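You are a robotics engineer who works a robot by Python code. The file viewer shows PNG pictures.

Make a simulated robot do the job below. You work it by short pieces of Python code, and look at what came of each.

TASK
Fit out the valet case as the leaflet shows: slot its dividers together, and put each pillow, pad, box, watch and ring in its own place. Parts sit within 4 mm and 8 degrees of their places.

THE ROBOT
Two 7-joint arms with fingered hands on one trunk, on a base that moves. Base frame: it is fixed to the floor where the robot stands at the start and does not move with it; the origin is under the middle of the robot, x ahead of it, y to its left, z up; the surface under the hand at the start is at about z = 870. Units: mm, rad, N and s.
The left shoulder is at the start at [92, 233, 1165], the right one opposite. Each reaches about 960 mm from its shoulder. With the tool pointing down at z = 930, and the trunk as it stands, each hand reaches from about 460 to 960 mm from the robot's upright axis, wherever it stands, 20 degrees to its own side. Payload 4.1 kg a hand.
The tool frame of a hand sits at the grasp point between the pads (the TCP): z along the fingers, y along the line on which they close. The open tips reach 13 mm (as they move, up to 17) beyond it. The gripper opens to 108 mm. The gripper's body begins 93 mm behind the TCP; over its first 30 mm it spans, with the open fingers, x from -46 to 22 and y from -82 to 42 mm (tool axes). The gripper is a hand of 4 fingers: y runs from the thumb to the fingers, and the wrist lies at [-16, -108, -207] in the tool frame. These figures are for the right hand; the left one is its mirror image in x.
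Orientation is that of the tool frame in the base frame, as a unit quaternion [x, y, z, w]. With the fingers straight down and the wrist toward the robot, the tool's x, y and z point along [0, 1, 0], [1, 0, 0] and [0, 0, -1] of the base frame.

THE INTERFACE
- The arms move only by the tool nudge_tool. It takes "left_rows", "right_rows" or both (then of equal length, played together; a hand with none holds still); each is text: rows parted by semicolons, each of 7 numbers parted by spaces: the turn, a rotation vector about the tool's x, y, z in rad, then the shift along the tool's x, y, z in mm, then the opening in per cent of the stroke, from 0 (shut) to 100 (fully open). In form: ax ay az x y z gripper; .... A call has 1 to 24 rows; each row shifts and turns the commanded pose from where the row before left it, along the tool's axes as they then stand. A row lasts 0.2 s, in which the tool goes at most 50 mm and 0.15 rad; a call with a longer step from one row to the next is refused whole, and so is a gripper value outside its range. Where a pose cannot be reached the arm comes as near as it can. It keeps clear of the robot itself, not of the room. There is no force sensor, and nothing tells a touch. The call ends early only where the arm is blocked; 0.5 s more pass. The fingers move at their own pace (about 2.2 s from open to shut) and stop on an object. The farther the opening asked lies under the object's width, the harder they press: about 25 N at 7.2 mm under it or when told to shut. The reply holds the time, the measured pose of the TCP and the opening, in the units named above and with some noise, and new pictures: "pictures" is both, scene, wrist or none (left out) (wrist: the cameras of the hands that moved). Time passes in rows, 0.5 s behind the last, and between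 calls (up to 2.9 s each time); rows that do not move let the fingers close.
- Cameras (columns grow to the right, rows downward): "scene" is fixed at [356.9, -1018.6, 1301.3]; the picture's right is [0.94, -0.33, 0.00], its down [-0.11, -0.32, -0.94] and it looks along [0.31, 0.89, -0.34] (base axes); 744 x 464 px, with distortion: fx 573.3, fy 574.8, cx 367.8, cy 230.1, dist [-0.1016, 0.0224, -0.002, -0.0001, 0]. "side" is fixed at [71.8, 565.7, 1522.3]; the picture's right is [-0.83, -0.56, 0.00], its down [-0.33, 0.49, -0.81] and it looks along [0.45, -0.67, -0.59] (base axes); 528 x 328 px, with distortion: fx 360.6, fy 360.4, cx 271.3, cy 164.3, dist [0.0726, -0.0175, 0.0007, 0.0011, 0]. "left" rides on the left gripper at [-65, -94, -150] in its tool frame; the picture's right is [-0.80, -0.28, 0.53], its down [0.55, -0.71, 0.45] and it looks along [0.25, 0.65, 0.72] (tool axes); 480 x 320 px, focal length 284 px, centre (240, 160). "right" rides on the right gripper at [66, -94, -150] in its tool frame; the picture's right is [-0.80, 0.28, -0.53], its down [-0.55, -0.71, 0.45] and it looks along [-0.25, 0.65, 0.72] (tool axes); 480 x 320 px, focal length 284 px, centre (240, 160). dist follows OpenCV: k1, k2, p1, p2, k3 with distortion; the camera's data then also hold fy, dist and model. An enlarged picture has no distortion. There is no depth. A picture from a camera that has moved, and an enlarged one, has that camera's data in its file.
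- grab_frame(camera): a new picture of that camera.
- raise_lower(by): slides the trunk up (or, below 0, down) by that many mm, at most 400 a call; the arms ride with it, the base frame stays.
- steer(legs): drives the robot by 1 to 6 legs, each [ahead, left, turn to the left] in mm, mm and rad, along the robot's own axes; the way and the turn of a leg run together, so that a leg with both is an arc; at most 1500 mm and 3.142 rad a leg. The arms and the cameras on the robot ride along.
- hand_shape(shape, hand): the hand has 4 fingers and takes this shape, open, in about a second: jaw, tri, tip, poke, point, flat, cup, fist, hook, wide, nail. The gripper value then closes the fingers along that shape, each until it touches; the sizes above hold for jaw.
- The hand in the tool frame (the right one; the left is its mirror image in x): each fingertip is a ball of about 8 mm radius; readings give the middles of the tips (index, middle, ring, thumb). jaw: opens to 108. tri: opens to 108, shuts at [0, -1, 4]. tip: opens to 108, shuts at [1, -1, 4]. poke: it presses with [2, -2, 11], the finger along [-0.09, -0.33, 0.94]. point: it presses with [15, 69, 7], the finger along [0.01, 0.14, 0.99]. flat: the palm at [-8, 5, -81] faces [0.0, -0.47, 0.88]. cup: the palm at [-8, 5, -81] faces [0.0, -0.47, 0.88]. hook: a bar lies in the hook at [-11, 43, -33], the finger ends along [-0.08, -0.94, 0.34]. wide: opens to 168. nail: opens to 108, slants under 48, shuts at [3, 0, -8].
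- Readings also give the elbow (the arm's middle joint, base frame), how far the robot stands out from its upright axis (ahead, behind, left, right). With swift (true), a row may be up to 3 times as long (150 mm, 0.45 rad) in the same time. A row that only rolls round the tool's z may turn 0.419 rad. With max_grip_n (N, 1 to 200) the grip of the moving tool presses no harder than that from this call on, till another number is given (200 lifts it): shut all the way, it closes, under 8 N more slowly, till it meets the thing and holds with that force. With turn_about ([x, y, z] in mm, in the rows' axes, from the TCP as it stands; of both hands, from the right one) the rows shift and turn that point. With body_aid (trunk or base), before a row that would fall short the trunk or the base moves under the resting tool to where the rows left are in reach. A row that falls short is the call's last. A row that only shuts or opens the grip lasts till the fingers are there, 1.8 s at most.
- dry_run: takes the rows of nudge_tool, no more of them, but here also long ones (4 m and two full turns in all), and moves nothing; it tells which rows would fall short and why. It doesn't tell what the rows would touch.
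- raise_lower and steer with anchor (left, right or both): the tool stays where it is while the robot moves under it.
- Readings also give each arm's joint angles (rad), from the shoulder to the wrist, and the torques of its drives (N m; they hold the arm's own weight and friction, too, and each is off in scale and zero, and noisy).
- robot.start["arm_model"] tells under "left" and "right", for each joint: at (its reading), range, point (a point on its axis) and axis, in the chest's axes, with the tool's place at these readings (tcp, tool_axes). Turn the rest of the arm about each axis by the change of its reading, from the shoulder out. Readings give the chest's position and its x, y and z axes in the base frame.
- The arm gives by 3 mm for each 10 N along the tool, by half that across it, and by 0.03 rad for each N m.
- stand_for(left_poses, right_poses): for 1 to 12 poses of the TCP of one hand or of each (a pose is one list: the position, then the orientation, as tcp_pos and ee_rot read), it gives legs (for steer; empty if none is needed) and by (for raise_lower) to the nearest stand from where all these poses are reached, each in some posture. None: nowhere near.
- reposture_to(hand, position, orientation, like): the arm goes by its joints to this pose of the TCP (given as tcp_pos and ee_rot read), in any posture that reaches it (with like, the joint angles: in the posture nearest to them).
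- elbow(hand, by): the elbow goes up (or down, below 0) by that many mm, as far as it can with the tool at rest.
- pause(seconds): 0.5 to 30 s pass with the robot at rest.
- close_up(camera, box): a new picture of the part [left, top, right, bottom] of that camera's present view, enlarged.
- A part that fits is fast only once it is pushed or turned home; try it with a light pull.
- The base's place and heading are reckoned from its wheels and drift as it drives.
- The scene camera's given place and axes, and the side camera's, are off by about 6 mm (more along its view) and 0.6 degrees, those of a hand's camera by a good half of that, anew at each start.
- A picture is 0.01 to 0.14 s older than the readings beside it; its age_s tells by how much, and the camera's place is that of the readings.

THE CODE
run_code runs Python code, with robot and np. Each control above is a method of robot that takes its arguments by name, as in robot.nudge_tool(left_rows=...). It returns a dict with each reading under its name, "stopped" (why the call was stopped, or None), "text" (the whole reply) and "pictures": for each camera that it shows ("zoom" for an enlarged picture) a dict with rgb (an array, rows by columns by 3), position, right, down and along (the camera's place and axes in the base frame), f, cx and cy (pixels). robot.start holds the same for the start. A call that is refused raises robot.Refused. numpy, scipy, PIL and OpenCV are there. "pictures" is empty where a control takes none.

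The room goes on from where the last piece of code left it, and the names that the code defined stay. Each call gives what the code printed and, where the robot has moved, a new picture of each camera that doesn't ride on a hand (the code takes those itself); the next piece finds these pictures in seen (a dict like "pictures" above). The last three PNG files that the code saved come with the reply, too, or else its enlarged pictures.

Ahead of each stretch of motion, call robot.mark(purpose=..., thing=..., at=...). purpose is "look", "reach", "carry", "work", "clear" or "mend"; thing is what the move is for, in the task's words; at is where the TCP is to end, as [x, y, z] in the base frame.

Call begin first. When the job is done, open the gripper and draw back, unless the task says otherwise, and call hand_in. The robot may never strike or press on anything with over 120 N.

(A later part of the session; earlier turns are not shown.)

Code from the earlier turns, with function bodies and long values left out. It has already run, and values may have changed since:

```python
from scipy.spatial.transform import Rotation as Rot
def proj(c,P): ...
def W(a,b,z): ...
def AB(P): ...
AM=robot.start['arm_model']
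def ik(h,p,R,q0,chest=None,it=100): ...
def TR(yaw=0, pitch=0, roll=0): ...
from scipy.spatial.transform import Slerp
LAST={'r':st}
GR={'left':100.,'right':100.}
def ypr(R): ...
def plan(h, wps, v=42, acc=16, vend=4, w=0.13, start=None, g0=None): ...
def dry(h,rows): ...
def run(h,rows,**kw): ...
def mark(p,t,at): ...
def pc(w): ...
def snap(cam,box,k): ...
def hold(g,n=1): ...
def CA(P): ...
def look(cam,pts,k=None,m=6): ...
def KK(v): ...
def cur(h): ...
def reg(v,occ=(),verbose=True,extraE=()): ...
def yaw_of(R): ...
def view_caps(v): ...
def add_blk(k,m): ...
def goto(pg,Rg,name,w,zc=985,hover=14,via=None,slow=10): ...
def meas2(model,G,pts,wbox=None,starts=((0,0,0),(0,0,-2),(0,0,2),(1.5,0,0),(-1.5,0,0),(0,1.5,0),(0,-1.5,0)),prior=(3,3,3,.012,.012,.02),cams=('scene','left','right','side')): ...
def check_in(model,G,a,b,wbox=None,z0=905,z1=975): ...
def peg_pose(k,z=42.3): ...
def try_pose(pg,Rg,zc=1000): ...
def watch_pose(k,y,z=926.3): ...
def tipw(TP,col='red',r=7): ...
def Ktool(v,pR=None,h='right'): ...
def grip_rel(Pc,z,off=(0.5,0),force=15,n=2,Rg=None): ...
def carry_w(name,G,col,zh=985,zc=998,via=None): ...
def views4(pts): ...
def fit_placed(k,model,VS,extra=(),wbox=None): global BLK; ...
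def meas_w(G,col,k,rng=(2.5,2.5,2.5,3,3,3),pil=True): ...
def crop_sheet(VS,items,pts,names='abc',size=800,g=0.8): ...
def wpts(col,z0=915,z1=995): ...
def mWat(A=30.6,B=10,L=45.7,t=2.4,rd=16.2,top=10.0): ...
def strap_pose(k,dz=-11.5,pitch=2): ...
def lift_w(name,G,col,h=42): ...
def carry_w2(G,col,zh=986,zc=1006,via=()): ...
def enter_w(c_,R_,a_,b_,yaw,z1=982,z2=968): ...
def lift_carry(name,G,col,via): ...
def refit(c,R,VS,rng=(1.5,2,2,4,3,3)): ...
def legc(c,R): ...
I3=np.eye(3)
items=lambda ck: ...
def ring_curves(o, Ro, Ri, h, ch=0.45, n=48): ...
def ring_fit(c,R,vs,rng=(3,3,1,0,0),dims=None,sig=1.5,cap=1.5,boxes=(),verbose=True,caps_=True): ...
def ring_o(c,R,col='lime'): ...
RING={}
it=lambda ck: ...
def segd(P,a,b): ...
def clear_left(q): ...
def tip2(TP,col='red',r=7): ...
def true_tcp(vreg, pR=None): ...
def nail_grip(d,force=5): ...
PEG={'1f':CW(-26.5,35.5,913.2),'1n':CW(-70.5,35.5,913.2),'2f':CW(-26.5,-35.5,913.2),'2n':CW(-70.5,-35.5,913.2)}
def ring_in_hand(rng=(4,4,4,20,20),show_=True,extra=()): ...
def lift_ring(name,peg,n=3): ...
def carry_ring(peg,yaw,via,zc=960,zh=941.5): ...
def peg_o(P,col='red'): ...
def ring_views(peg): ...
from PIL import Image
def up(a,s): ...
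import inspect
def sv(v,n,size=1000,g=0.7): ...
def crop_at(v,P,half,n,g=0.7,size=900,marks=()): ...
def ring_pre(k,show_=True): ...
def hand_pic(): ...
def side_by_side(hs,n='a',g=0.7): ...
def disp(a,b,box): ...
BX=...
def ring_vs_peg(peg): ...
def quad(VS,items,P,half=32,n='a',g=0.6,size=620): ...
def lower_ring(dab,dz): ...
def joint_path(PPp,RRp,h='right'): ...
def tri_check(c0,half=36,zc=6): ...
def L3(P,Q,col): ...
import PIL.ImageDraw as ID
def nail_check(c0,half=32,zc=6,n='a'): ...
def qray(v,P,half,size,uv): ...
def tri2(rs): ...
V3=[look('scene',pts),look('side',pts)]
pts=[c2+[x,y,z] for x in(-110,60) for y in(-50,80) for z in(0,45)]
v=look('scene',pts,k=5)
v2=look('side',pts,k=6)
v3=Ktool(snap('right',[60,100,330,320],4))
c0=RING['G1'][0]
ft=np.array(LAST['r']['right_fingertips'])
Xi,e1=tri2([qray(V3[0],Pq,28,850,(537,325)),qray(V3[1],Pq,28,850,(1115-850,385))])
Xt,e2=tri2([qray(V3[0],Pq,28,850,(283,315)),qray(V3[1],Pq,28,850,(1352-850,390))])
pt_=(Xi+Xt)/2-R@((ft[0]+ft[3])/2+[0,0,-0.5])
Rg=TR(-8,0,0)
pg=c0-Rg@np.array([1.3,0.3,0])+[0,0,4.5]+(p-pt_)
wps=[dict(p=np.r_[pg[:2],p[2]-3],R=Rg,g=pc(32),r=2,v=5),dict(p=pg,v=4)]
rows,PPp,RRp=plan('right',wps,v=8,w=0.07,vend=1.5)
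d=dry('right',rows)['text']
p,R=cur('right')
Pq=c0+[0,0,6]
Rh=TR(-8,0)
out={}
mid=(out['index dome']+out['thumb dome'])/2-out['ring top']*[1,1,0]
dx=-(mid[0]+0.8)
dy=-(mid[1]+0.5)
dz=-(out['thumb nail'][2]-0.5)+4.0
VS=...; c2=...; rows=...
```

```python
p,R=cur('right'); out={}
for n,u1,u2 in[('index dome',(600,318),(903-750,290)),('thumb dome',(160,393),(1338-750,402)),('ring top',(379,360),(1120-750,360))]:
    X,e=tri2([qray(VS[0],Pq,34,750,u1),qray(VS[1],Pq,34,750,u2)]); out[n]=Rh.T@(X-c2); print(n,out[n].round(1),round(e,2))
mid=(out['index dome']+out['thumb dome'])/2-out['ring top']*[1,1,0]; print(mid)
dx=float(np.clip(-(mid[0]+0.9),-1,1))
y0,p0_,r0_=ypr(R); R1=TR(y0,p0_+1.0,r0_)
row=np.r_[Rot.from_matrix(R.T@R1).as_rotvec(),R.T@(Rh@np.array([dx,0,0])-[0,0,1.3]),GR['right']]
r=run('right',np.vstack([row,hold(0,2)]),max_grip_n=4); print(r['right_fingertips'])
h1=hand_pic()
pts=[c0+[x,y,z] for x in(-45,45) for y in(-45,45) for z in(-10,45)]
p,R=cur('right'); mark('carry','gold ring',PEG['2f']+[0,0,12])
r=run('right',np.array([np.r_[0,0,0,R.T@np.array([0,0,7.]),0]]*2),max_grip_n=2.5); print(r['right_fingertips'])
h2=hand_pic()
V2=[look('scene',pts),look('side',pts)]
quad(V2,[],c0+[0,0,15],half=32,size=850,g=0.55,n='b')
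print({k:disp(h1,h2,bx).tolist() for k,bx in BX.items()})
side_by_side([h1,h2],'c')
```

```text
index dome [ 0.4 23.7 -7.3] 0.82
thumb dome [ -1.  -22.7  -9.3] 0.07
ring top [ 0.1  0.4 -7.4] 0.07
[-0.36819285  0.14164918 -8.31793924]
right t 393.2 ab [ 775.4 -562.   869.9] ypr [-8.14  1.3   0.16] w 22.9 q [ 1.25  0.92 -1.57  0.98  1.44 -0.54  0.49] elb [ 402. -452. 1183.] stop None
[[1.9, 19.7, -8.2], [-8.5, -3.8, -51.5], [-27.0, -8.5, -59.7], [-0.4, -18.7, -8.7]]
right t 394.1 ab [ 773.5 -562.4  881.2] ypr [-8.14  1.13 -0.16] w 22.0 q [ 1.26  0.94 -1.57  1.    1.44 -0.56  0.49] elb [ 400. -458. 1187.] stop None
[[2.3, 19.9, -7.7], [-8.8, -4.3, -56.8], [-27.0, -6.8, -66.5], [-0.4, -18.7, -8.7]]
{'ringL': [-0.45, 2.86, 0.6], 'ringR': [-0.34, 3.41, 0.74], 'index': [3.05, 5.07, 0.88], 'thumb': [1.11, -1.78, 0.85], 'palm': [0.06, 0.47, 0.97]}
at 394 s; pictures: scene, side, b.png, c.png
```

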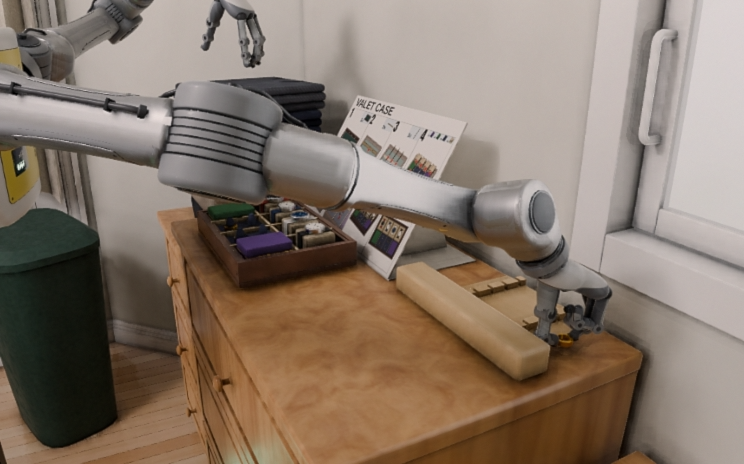

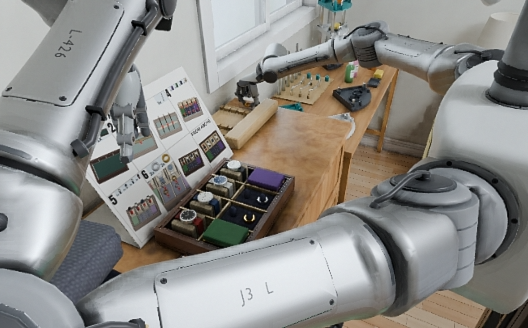

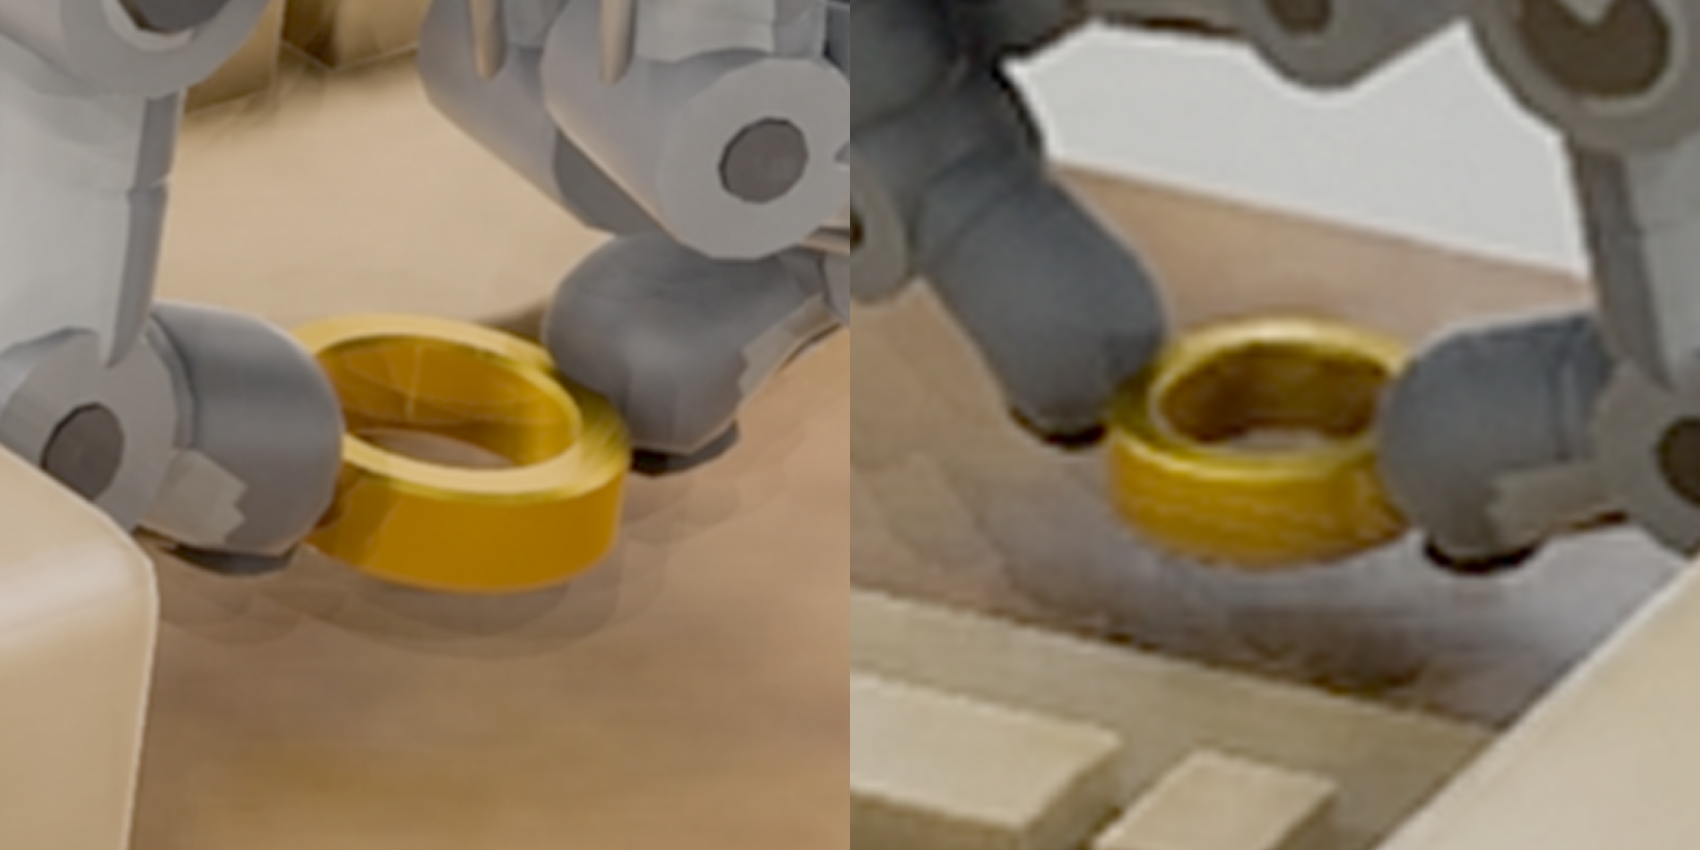

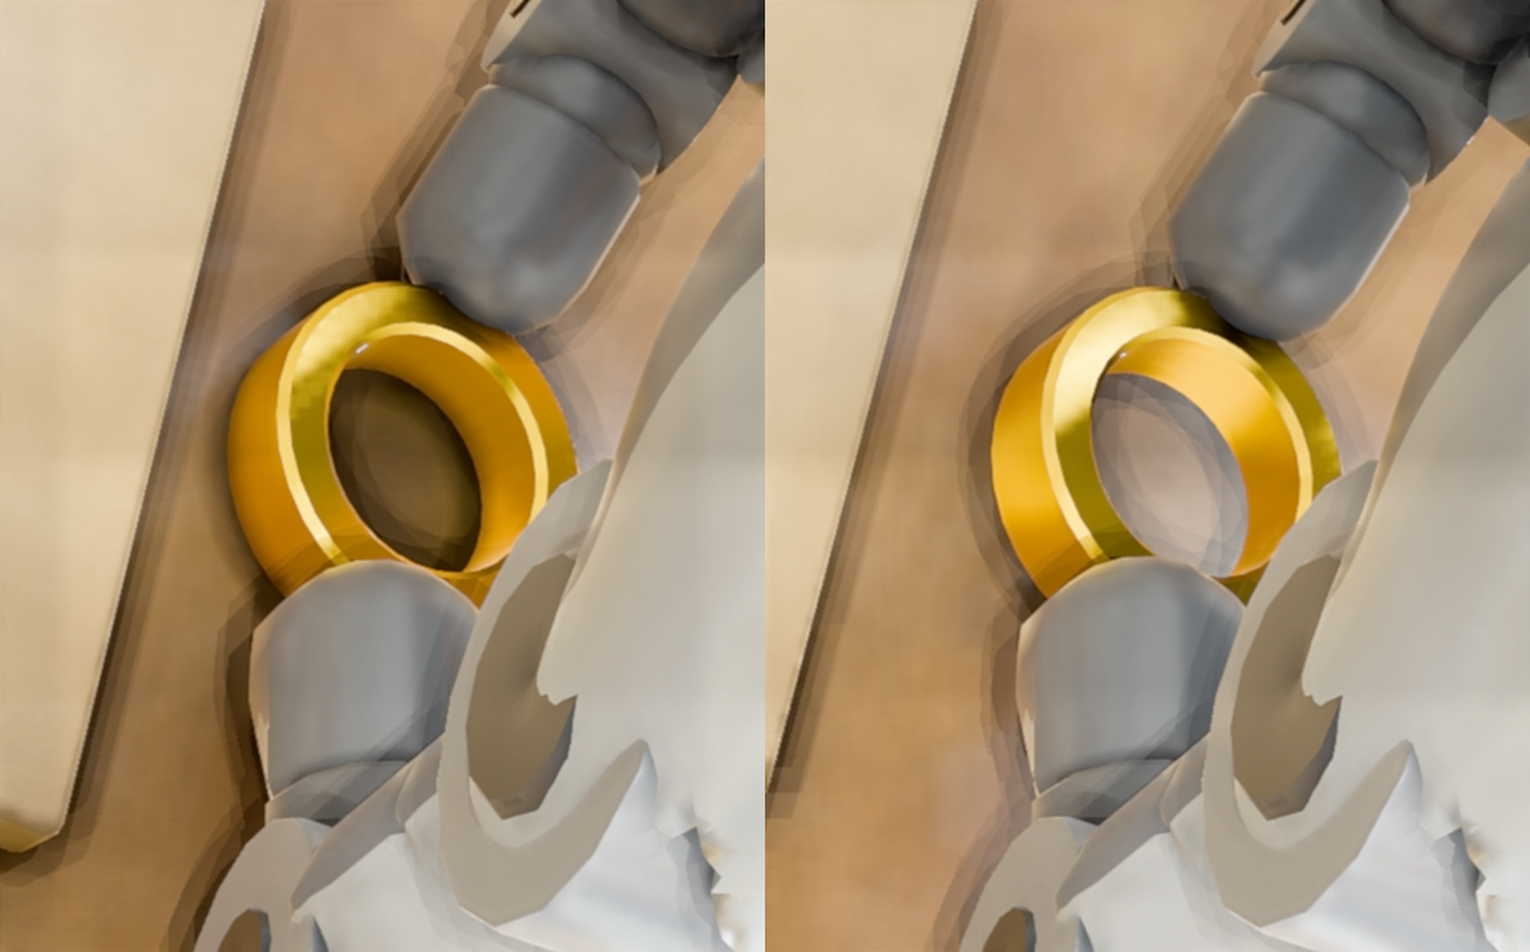

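```python
Pq=c0+[0,0,15]; out={}
for n,u1,u2 in[('index dome',(645,342),(1072-850,325)),('thumb dome',(228,432),(1485-850,440)),('ring top',(448,408),(1277-850,397))]:
    X,e=tri2([qray(V2[0],Pq,32,850,u1),qray(V2[1],Pq,32,850,u2)]); out[n]=Rh.T@(X-c2); print(n,(out[n]).round(1),round(e,2))
print({k:(v-out['ring top']).round(1) for k,v in out.items()})
p,R=cur('right')
r=run('right',np.array([np.r_[0,0,0,R.T@np.array([0,0,z]),0] for z in(2,3,3,2)])); print(r['right_fingertips'])
h3=hand_pic()
print({k:disp(h2,h3,bx).tolist() for k,bx in BX.items()})
for h in(h1,h2,h3):
    pp,RR=h['pR']; c,Rr=ring_fit(pp+RR@np.array([1.5,0,-0.5]),I3,[h],rng=(3,3,0.01,20,20),cap=3,verbose=False); print('in tool',(RR.T@(c-pp)).round(2),'normal level axes',(Rh.T@Rr[:,2]).round(3))
side_by_side([h2,h3],'c')
```

```text
index dome [  0.1  18.3 -18.2] 0.13
thumb dome [ -1.4 -18.1 -18.5] 0.29
ring top [ -1.2   0.7 -16.8] 0.14
{'index dome': array([ 1.3, 17.6, -1.4]), 'thumb dome': array([ -0.2, -18.8,  -1.7]), 'ring top': array([0., 0., 0.])}
right t 395.2 ab [ 774.5 -562.3  890.2] ypr [-8.3   0.89 -0.08] w 23.5 q [ 1.27  0.96 -1.57  1.02  1.43 -0.58  0.5 ] elb [ 400. -459. 1194.] stop None
[[2.3, 19.9, -7.7], [-8.8, -4.3, -56.8], [-27.1, -6.8, -65.5], [-0.4, -18.7, -8.7]]
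{'ringL': [1.49, -0.68, 0.81], 'ringR': [1.31, -0.27, 0.86], 'index': [0.83, -1.16, 0.93], 'thumb': [0.71, 1.64, 0.81], 'palm': [0.15, 2.5, 0.95]}
in tool [ 2.19 -1.   -0.51] normal level axes [ 0.009  0.02  -1.   ]
in tool [ 1.42 -0.08 -0.52] normal level axes [ 0.063 -0.044 -0.997]
in tool [ 1.28  0.06 -0.5 ] normal level axes [ 0.064 -0.035 -0.997]
at 395 s; pictures: scene, side, c.png
```

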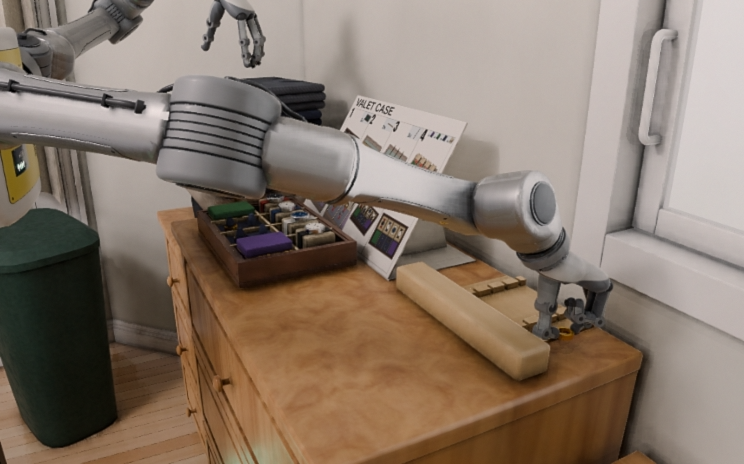

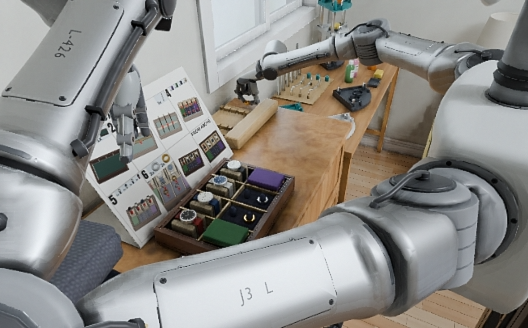

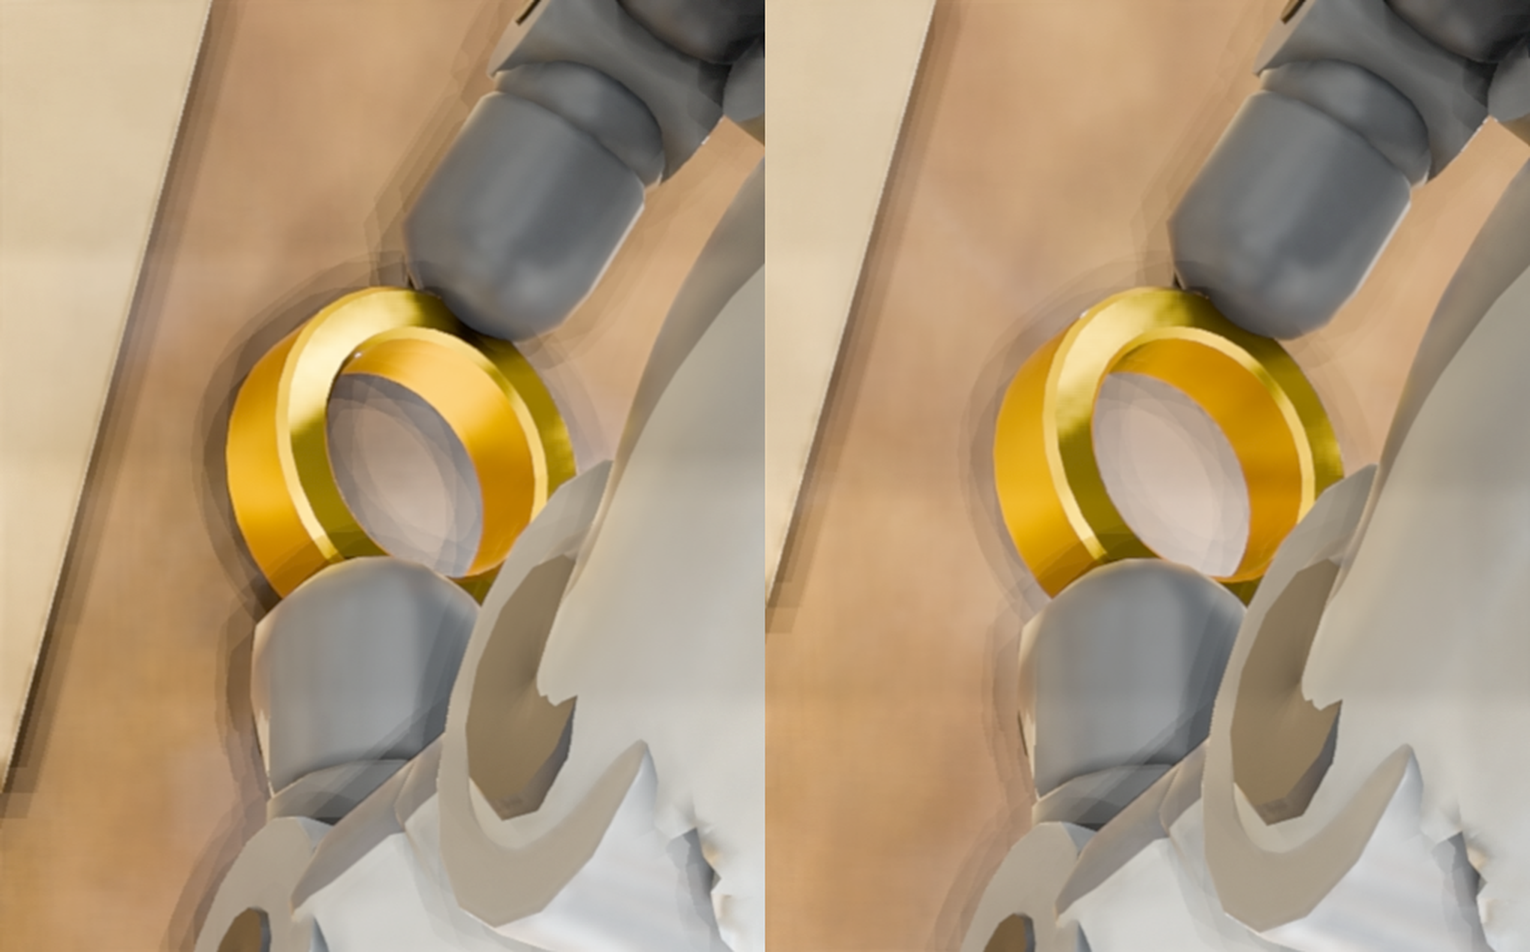

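```python
p,R=cur('right'); pts=[p+R@np.array([x,y,z]) for x in(-45,25) for y in(-65,65) for z in(-70,5)]
VK=[look('scene',pts),look('side',pts)]
Pk=p+R@np.array([-8,0,-28])
items=[]
for x in(-36,):
    for z in(-20,-30,-40,-50): items.append(('line',[p+R@np.array([x,y,z]) for y in(0,65)],'red'))
    for y in(20,30,40,50,60): items.append(('line',[p+R@np.array([x,y,z]) for z in(-20,-50)],'red'))
for z in(0,-10,-20): items.append(('line',[p+R@np.array([-9,y,z]) for y in(-60,-30)],'lime'))
for y in(-60,-50,-40,-30): items.append(('line',[p+R@np.array([-9,y,z]) for z in(0,-20)],'lime'))
quad(VK[:1],items,Pk,half=68,size=1000,g=0.6,n='a')
Image.open('a.png').crop((0,0,1000,1000)).save('a.png')
```

```text
at 395 s; pictures: a.png
```

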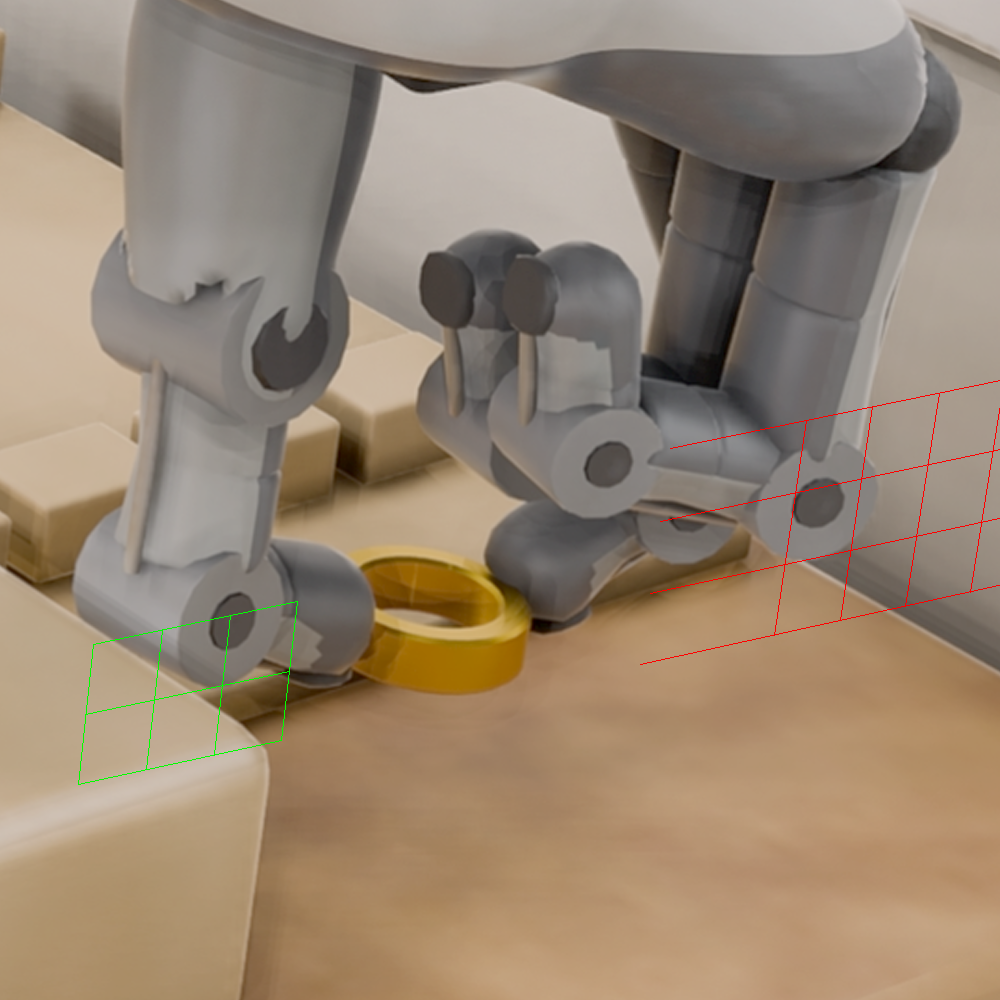

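```python
RO=np.array([1.4,0.0,0.0])
p,R=cur('right'); Rg=TR(32,1.0); pT=np.r_[PEG['2f'][:2],943]-Rg@RO
wps=[dict(p=W(770,-548,928),R=R,r=20,v=16),dict(p=W(496,-240,949),R=TR(22,1.0),r=70),dict(p=np.r_[pT[:2],949],R=Rg,r=12),dict(p=pT,v=7)]
rows,PPp,RRp=plan('right',wps,v=33.5,acc=8,w=0.13,vend=3); d=dry('right',rows)['text']; print(len(rows),d[:22]); Q=joint_path(PPp,RRp)
print(np.array([AB(x) for x in PPp]).round(0).tolist())
```

```text
24 every row is in reach

max joint step [0.02 0.09 0.01 0.14 0.09 0.05 0.09] q6 [-0.58, -0.59, -0.61, -0.62, -0.62, -0.61, -0.62, -0.63, -0.65, -0.67, -0.7, -0.73, -0.76, -0.79, -0.83, -0.87, -0.92, -0.98, -1.02, -1.05, -1.07, -1.09, -1.09, -1.1, -1.1] q4max 2.41
[[775.0, -562.0, 890.0], [773.0, -559.0, 899.0], [771.0, -553.0, 914.0], [766.0, -544.0, 925.0], [752.0, -528.0, 929.0], [733.0, -506.0, 931.0], [711.0, -481.0, 933.0], [689.0, -456.0, 934.0], [666.0, -432.0, 936.0], [644.0, -407.0, 938.0], [622.0, -382.0, 939.0], [600.0, -357.0, 941.0], [578.0, -332.0, 943.0], [556.0, -307.0, 944.0], [534.0, -282.0, 946.0], [516.0, -254.0, 947.0], [505.0, -223.0, 948.0], [500.0, -190.0, 949.0], [501.0, -156.0, 949.0], [503.0, -126.0, 949.0], [505.0, -101.0, 949.0], [506.0, -81.0, 949.0], [507.0, -67.0, 949.0], [508.0, -58.0, 948.0], [508.0, -57.0, 943.0]]
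at 395 s; pictures: scene, side
```

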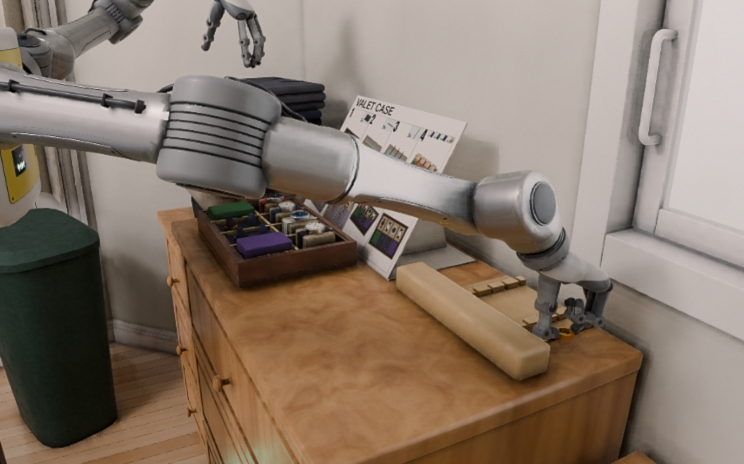

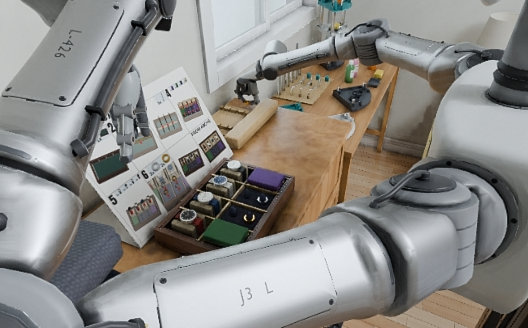

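```python
r=run('right',rows); print(r['right_fingertips'])
h4=hand_pic(); print({k:disp(h3,h4,bx).tolist() for k,bx in BX.items()})
if LAST['r']['right_grip_width']>15:
    c,Rr,VS=ring_vs_peg('2f')
    quad(VS,ring_o(c,Rr)+peg_o(PEG['2f']),PEG['2f']+[0,0,22])
```

```text
right t 400.5 ab [507.1 -54.9 942.8] ypr [32.06  1.48 -0.2 ] w 22.5 q [ 1.34  0.8  -1.57  2.33  0.59 -1.12  1.36] elb [ 434. -406. 1194.] stop None
[[2.3, 19.9, -7.7], [-10.1, -3.7, -56.4], [-27.1, -6.8, -65.5], [-0.4, -18.7, -8.7]]
{'ringL': [-3.45, 3.36, 0.71], 'ringR': [-2.83, 0.93, 0.69], 'index': [-0.36, 0.65, 0.61], 'thumb': [-1.93, 1.76, 0.72], 'palm': [-0.14, -1.89, 0.85]}
ring ab [505.64 -54.27 942.92] case [-27.8  -34.2  942.92] normal [-0.009  0.02   1.   ] x [-0.06 -0.1   0.19  1.61  1.06] score 0.60 [66, 102, 84, 106]
ring-peg (case axes) [-1.3   1.3  29.72]
at 400 s; pictures: scene, side, a.png
```

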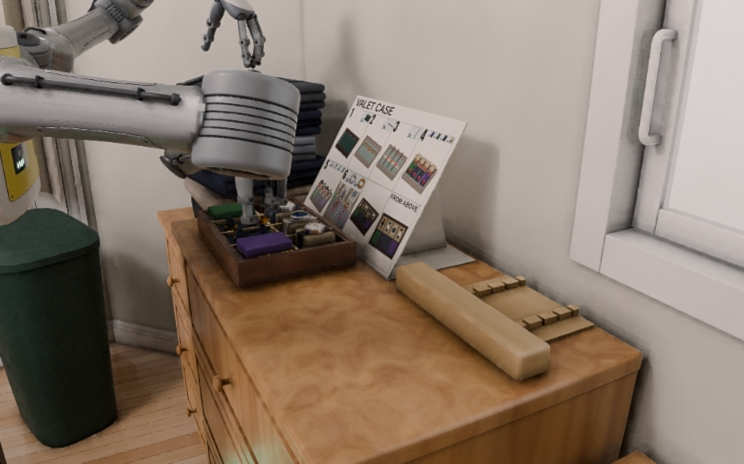

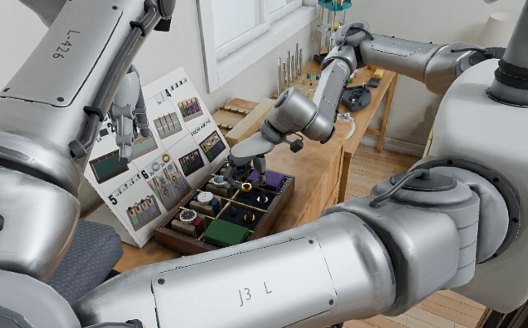

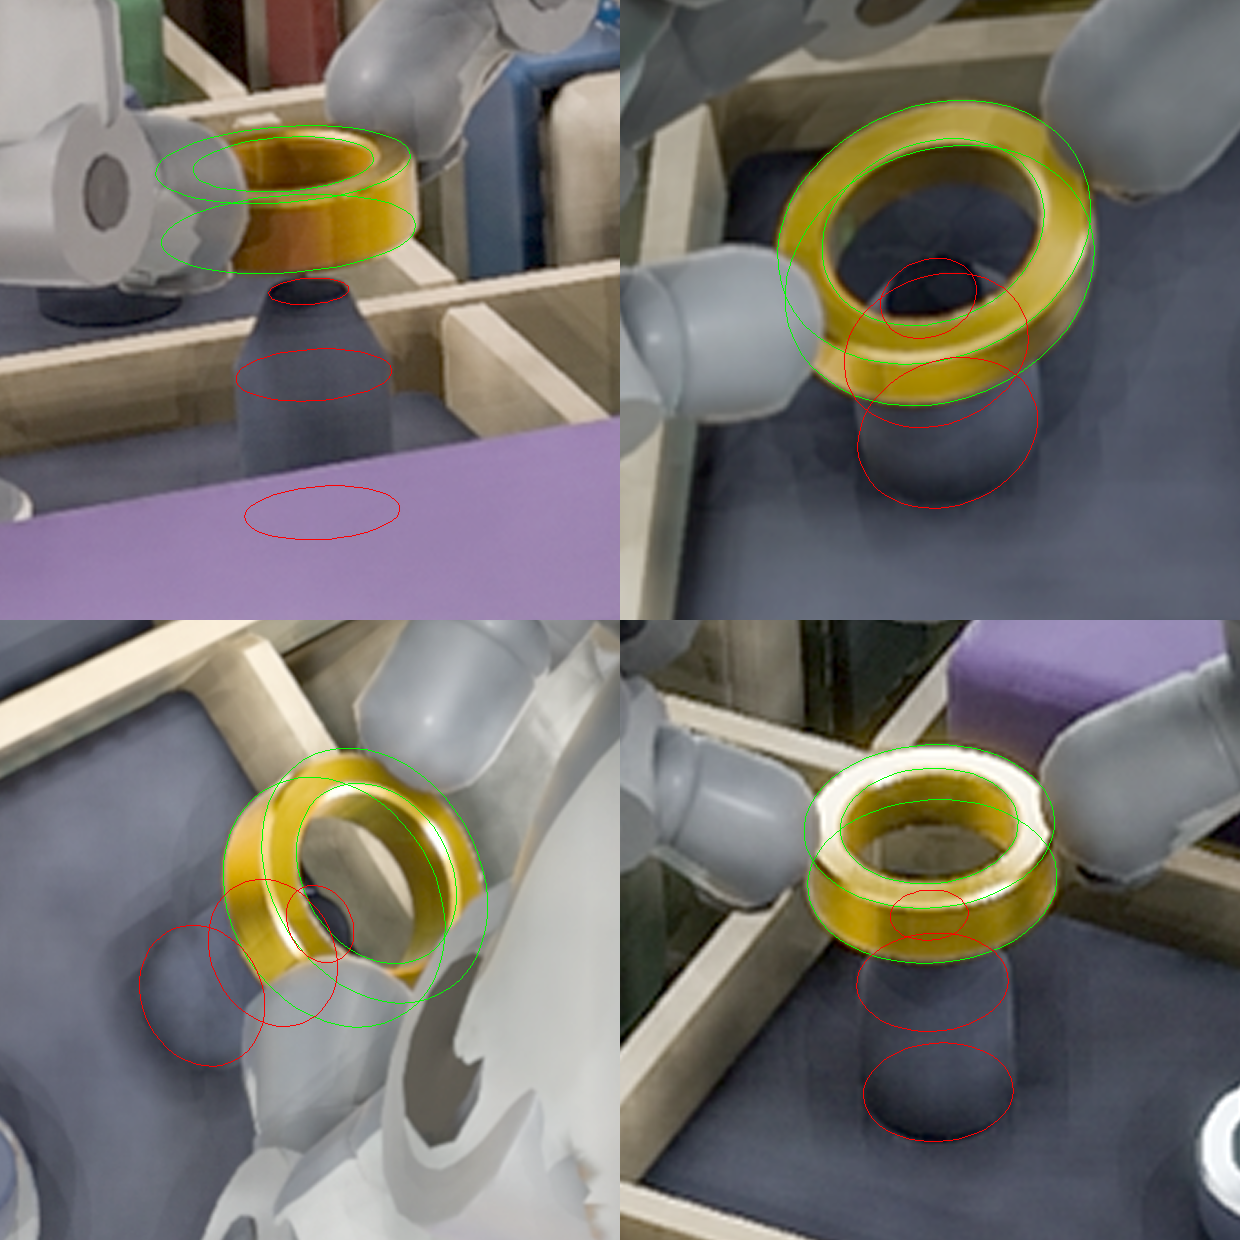

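```python
r=lower_ring([1.2,-1.3],19.0)
h5=hand_pic(); print({k:disp(h4,h5,bx).tolist() for k,bx in BX.items()})
VS,_=ring_views('2f')
quad(VS,peg_o(PEG['2f']),PEG['2f']+[0,0,15],half=55)
```

```text
right t 402.4 ab [507.8 -57.9 923.9] ypr [32.06  1.38 -0.25] w 23.0 q [ 1.3   0.79 -1.58  2.3   0.55 -1.1   1.35] elb [ 435. -410. 1180.] stop None
[[2.3, 19.9, -7.7], [-10.1, -3.7, -56.4], [-27.1, -6.8, -65.5], [-0.4, -18.7, -8.7]]
{'ringL': [1.35, -2.43, 0.79], 'ringR': [0.33, -0.47, 0.68], 'index': [0.08, -0.17, 0.48], 'thumb': [1.23, -1.22, 0.91], 'palm': [0.11, 1.19, 0.93]}
at 402 s; pictures: scene, side, a.png
```

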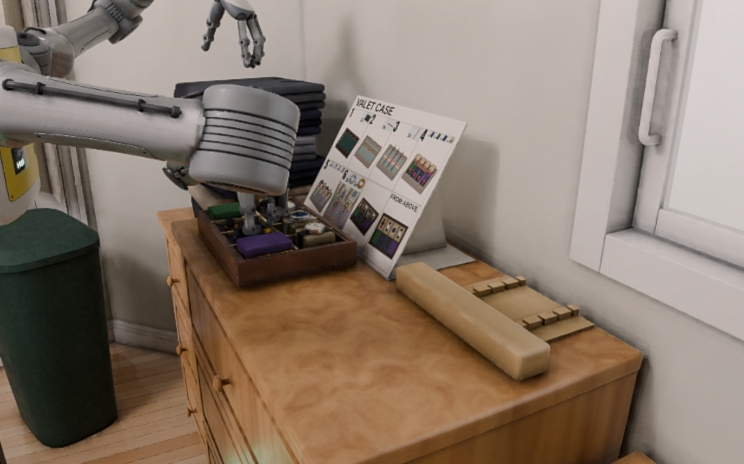

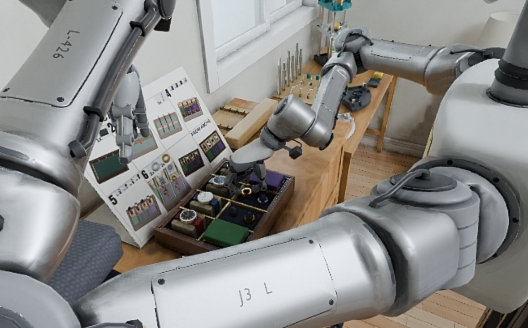

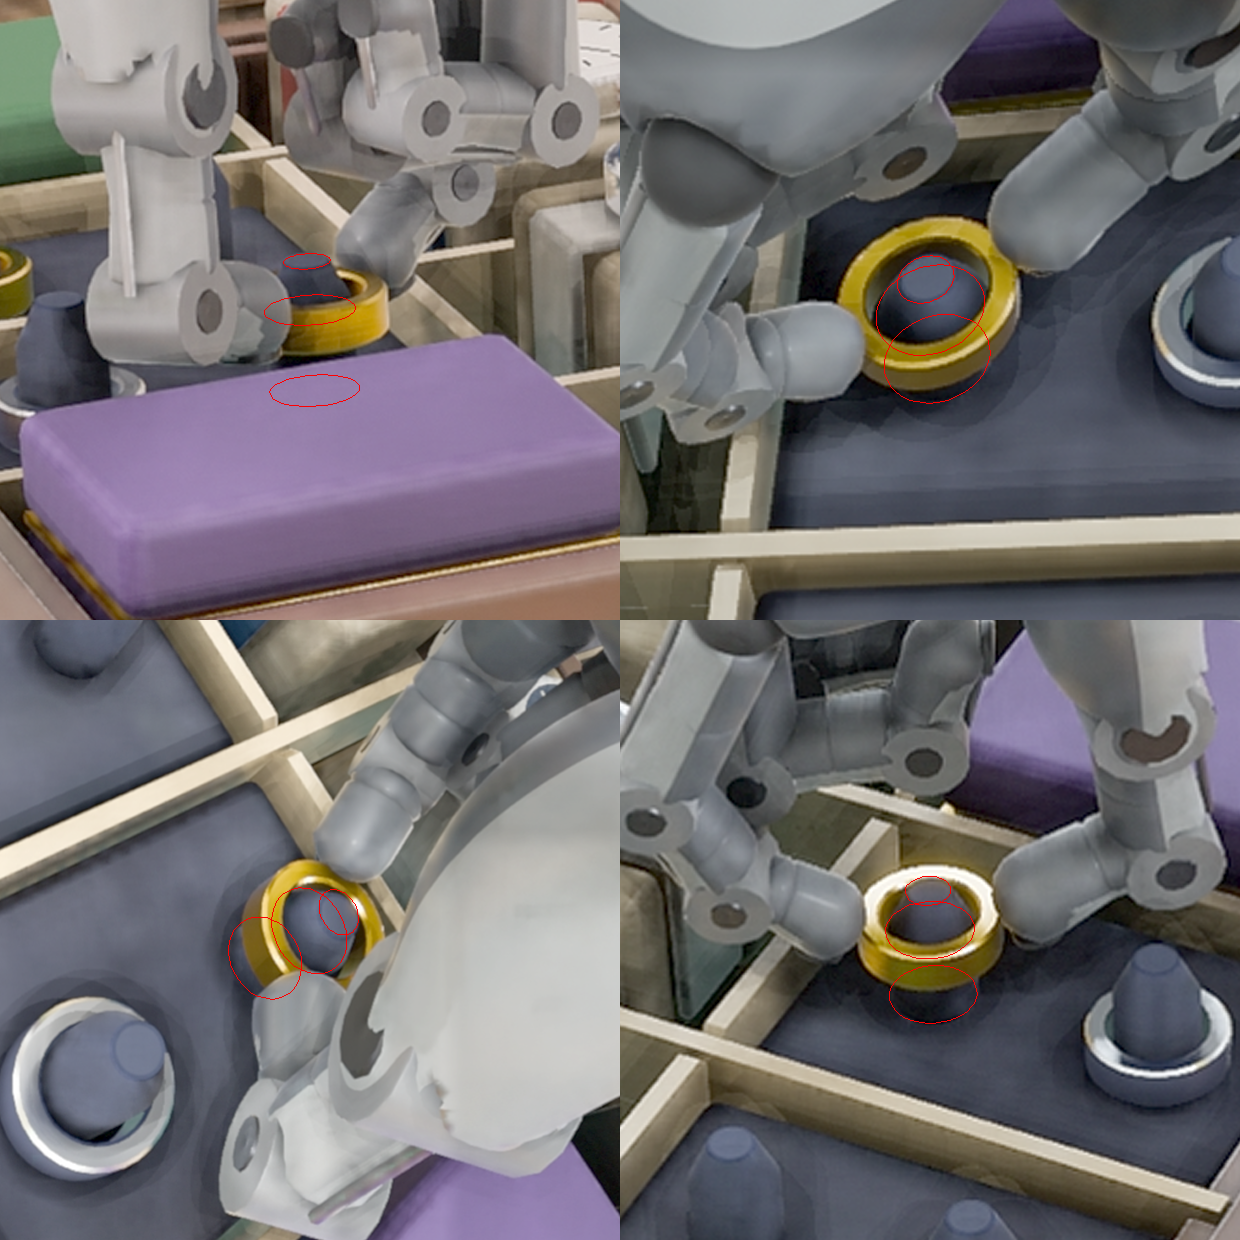

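```python
p,R=cur('right'); Pq=PEG['2f']+[0,0,15]
for n,ul,us in[('index DIP',(727-620,415),(727-620,915-620)),('index PIP',(640-620,392),(645-620,820-620)),('thumb IP',(1228-620,135),(1177-620,873-620)),('thumb MCP',(1212-620,42),(1153-620,740-620)),('ring top',(930-620,288),(930-620,915-620))]:
    X,e=tri2([qray(VS[1],Pq,55,620,ul),qray(VS[3],Pq,55,620,us)]); print(n,(R.T@(X-p)).round(1),round(e,2))
for n,ur,us in[('index DIP',(370,745-620),(727-620,915-620)),('thumb IP',(242,1137-620),(1177-620,873-620)),('thumb MCP',(362,1030-620),(1153-620,740-620)),('ring top',(316,918-620),(930-620,915-620))]:
    X,e=tri2([qray(VS[2],Pq,55,620,ur),qray(VS[3],Pq,55,620,us)]); print(n,(R.T@(X-p)).round(1),round(e,2))
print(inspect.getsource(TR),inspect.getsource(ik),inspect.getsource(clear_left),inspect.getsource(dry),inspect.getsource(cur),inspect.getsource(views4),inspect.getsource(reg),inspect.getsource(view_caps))
```

```text
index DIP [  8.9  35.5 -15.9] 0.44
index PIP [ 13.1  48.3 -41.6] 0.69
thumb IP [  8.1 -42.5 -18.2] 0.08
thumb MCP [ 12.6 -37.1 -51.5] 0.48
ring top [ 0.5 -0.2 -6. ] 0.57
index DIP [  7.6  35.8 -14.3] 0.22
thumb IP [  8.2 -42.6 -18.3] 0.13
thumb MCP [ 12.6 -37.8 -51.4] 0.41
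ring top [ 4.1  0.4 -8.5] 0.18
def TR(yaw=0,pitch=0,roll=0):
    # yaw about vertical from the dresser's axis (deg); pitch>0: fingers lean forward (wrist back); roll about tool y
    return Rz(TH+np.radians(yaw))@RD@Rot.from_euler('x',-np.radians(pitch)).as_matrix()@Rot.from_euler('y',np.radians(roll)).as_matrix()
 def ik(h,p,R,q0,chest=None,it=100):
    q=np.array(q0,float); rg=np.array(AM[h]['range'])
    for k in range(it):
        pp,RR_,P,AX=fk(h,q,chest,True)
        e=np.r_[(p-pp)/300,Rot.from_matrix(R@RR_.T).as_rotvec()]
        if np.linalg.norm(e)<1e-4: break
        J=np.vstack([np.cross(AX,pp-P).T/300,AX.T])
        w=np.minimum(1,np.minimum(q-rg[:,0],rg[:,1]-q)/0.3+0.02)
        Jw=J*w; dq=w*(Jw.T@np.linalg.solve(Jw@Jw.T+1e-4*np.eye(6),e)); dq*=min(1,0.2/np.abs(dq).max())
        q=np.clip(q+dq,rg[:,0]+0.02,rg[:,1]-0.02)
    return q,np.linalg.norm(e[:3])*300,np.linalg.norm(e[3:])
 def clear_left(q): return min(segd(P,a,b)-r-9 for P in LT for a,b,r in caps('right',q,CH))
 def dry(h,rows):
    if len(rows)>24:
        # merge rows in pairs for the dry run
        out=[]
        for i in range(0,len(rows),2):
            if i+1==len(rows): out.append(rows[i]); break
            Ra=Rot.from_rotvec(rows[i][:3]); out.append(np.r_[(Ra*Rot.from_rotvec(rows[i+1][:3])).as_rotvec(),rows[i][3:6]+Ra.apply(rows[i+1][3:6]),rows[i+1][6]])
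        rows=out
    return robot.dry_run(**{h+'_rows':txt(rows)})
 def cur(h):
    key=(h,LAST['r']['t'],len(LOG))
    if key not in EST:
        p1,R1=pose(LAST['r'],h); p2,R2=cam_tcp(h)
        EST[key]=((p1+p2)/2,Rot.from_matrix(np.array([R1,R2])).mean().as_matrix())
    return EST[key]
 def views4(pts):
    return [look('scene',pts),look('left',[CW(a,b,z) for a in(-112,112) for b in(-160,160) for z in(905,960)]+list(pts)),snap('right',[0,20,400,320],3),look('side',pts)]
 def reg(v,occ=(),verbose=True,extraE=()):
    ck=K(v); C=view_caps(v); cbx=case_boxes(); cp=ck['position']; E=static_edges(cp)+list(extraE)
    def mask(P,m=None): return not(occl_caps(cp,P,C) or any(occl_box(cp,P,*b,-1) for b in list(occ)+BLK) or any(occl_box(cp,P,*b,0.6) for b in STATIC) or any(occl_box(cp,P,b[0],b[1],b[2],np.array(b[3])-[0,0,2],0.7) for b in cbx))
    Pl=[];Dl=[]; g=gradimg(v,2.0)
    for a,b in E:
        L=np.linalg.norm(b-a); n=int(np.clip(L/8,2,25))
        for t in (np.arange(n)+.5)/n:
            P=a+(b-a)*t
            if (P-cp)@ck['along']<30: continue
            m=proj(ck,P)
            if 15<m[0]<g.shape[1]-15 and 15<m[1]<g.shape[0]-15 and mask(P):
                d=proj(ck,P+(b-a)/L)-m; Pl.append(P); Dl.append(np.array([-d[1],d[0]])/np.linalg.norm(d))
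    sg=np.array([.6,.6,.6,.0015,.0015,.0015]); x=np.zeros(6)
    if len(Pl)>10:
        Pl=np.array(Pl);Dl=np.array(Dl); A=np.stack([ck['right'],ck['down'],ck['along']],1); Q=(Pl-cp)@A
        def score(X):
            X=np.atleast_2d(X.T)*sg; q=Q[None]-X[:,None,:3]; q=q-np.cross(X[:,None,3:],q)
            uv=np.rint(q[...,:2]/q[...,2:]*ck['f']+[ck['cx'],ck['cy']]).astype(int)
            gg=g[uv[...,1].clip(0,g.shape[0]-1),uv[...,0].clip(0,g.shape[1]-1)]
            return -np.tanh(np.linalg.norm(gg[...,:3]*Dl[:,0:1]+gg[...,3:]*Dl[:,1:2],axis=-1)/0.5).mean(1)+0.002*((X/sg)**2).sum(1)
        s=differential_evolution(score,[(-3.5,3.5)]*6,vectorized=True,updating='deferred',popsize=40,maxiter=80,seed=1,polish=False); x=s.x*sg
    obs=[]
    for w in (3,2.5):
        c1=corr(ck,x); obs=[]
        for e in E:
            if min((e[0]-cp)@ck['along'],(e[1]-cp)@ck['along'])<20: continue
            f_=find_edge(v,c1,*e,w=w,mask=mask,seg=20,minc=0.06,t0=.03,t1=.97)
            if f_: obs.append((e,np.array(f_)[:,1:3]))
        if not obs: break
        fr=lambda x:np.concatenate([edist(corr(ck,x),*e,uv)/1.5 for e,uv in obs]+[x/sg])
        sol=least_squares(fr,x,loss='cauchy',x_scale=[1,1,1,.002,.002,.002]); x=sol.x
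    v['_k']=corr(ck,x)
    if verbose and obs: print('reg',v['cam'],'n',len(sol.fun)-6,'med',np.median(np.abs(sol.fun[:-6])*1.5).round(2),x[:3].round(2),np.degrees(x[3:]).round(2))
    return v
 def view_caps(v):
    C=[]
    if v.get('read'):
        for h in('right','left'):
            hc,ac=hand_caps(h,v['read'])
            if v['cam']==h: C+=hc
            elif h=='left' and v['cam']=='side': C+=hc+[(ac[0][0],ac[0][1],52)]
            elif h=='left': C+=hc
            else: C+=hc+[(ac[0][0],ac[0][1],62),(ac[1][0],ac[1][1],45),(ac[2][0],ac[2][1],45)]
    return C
at 402 s; pictures: none, as the robot has not moved
```

```python
ql=np.array(LAST['r']['left_joint angles']); pl_,Rl_=cur('left'); print(AB(pl_).round(1),np.round(ypr(Rl_),1),AM['left']['range'])
cS=RING['S2'][0]; print(CA(cS))
def try_left(way,q0,chest=None,n=8):
    q=np.array(q0); P0,R0=pl_,Rl_
    for P1,R1,name in way:
        sl=Slerp([0,1],Rot.from_matrix(np.array([R0,R1]))); worst=0; q4=0
        for t in np.linspace(0,1,n+1)[1:]:
            q,e,er=ik('left',P0+(P1-P0)*t,sl(t).as_matrix(),q,chest); worst=max(worst,e+er*300); q4=max(q4,q[3])
        print(' ',name,q.round(2),'err',round(worst,1),'q4max',round(q4,2)); P0,R0=P1,R1
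for yawp in(-35,-50,30):
    print(yawp)
    try_left([(cS+[0,0,90],TR(-1,0,-4),'hover'),(cS,TR(-1,1,-4),'grip'),(cS+[0,0,76],TR(-1,1,-4),'lift'),(W(508,100,948),TR(yawp*0.7,1,-4),'mid'),(PEG['1f']+[0,0,35],TR(yawp,1,-4),'over'),(PEG['1f']+[0,0,10],TR(yawp,1,-4),'peg')],ql)
```

```text
[ 528.8  222.3 1231.9] [-50.1 -14.7  -0. ] [[-1.15192, 2.96706], [-0.40143, 2.56563], [-2.56563, 2.56563], [0.03491, 2.51327], [-2.86234, 2.86234], [-2.00713, 2.00713], [-3.00197, 3.00197]]
[ 22.22619067 170.89272901 872.0915654 ]
-35
  hover [ 0.51  0.88 -0.61  2.47  0.54 -1.78  1.27] err 0.0 q4max 2.49
  grip [ 0.37  0.87 -0.75  2.35  0.29 -1.56  1.26] err 0.0 q4max 2.46
  lift [ 0.49  0.89 -0.64  2.46  0.47 -1.74  1.27] err 0.0 q4max 2.46
  mid [ 0.32  0.29 -0.3   2.49  0.35 -1.99  0.45] err 1.5 q4max 2.49
  over [ 0.41  0.15 -0.42  2.4   0.32 -1.97  0.37] err 0.0 q4max 2.49
  peg [ 0.32  0.04 -0.38  2.35  0.21 -1.94  0.21] err 0.0 q4max 2.39
-50
  hover [ 0.51  0.88 -0.61  2.47  0.54 -1.78  1.27] err 0.0 q4max 2.49
  grip [ 0.37  0.87 -0.75  2.35  0.29 -1.56  1.26] err 0.0 q4max 2.46
  lift [ 0.49  0.89 -0.64  2.46  0.47 -1.74  1.27] err 0.0 q4max 2.46
  mid [ 0.33  0.4  -0.28  2.49  0.58 -1.89  0.4 ] err 0.0 q4max 2.49
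  over [ 0.45  0.36 -0.43  2.39  0.66 -1.82  0.34] err 0.0 q4max 2.48
  peg [ 0.4   0.35 -0.45  2.37  0.61 -1.77  0.29] err 0.0 q4max 2.39
30
  hover [ 0.51  0.88 -0.61  2.47  0.54 -1.78  1.27] err 0.0 q4max 2.49
  grip [ 0.37  0.87 -0.75  2.35  0.29 -1.56  1.26] err 0.0 q4max 2.46
  lift [ 0.49  0.89 -0.64  2.46  0.47 -1.74  1.27] err 0.0 q4max 2.46
  mid [ 0.96  0.93 -1.26  2.49  0.59 -1.99  2.17] err 40.6 q4max 2.49
  over [ 1.34  0.71 -1.52  2.43  0.9  -1.99  2.63] err 34.6 q4max 2.49
  peg [ 1.28  0.7  -1.55  2.4   0.82 -1.99  2.62] err 0.0 q4max 2.42
at 402 s; pictures: none, as the robot has not moved
```

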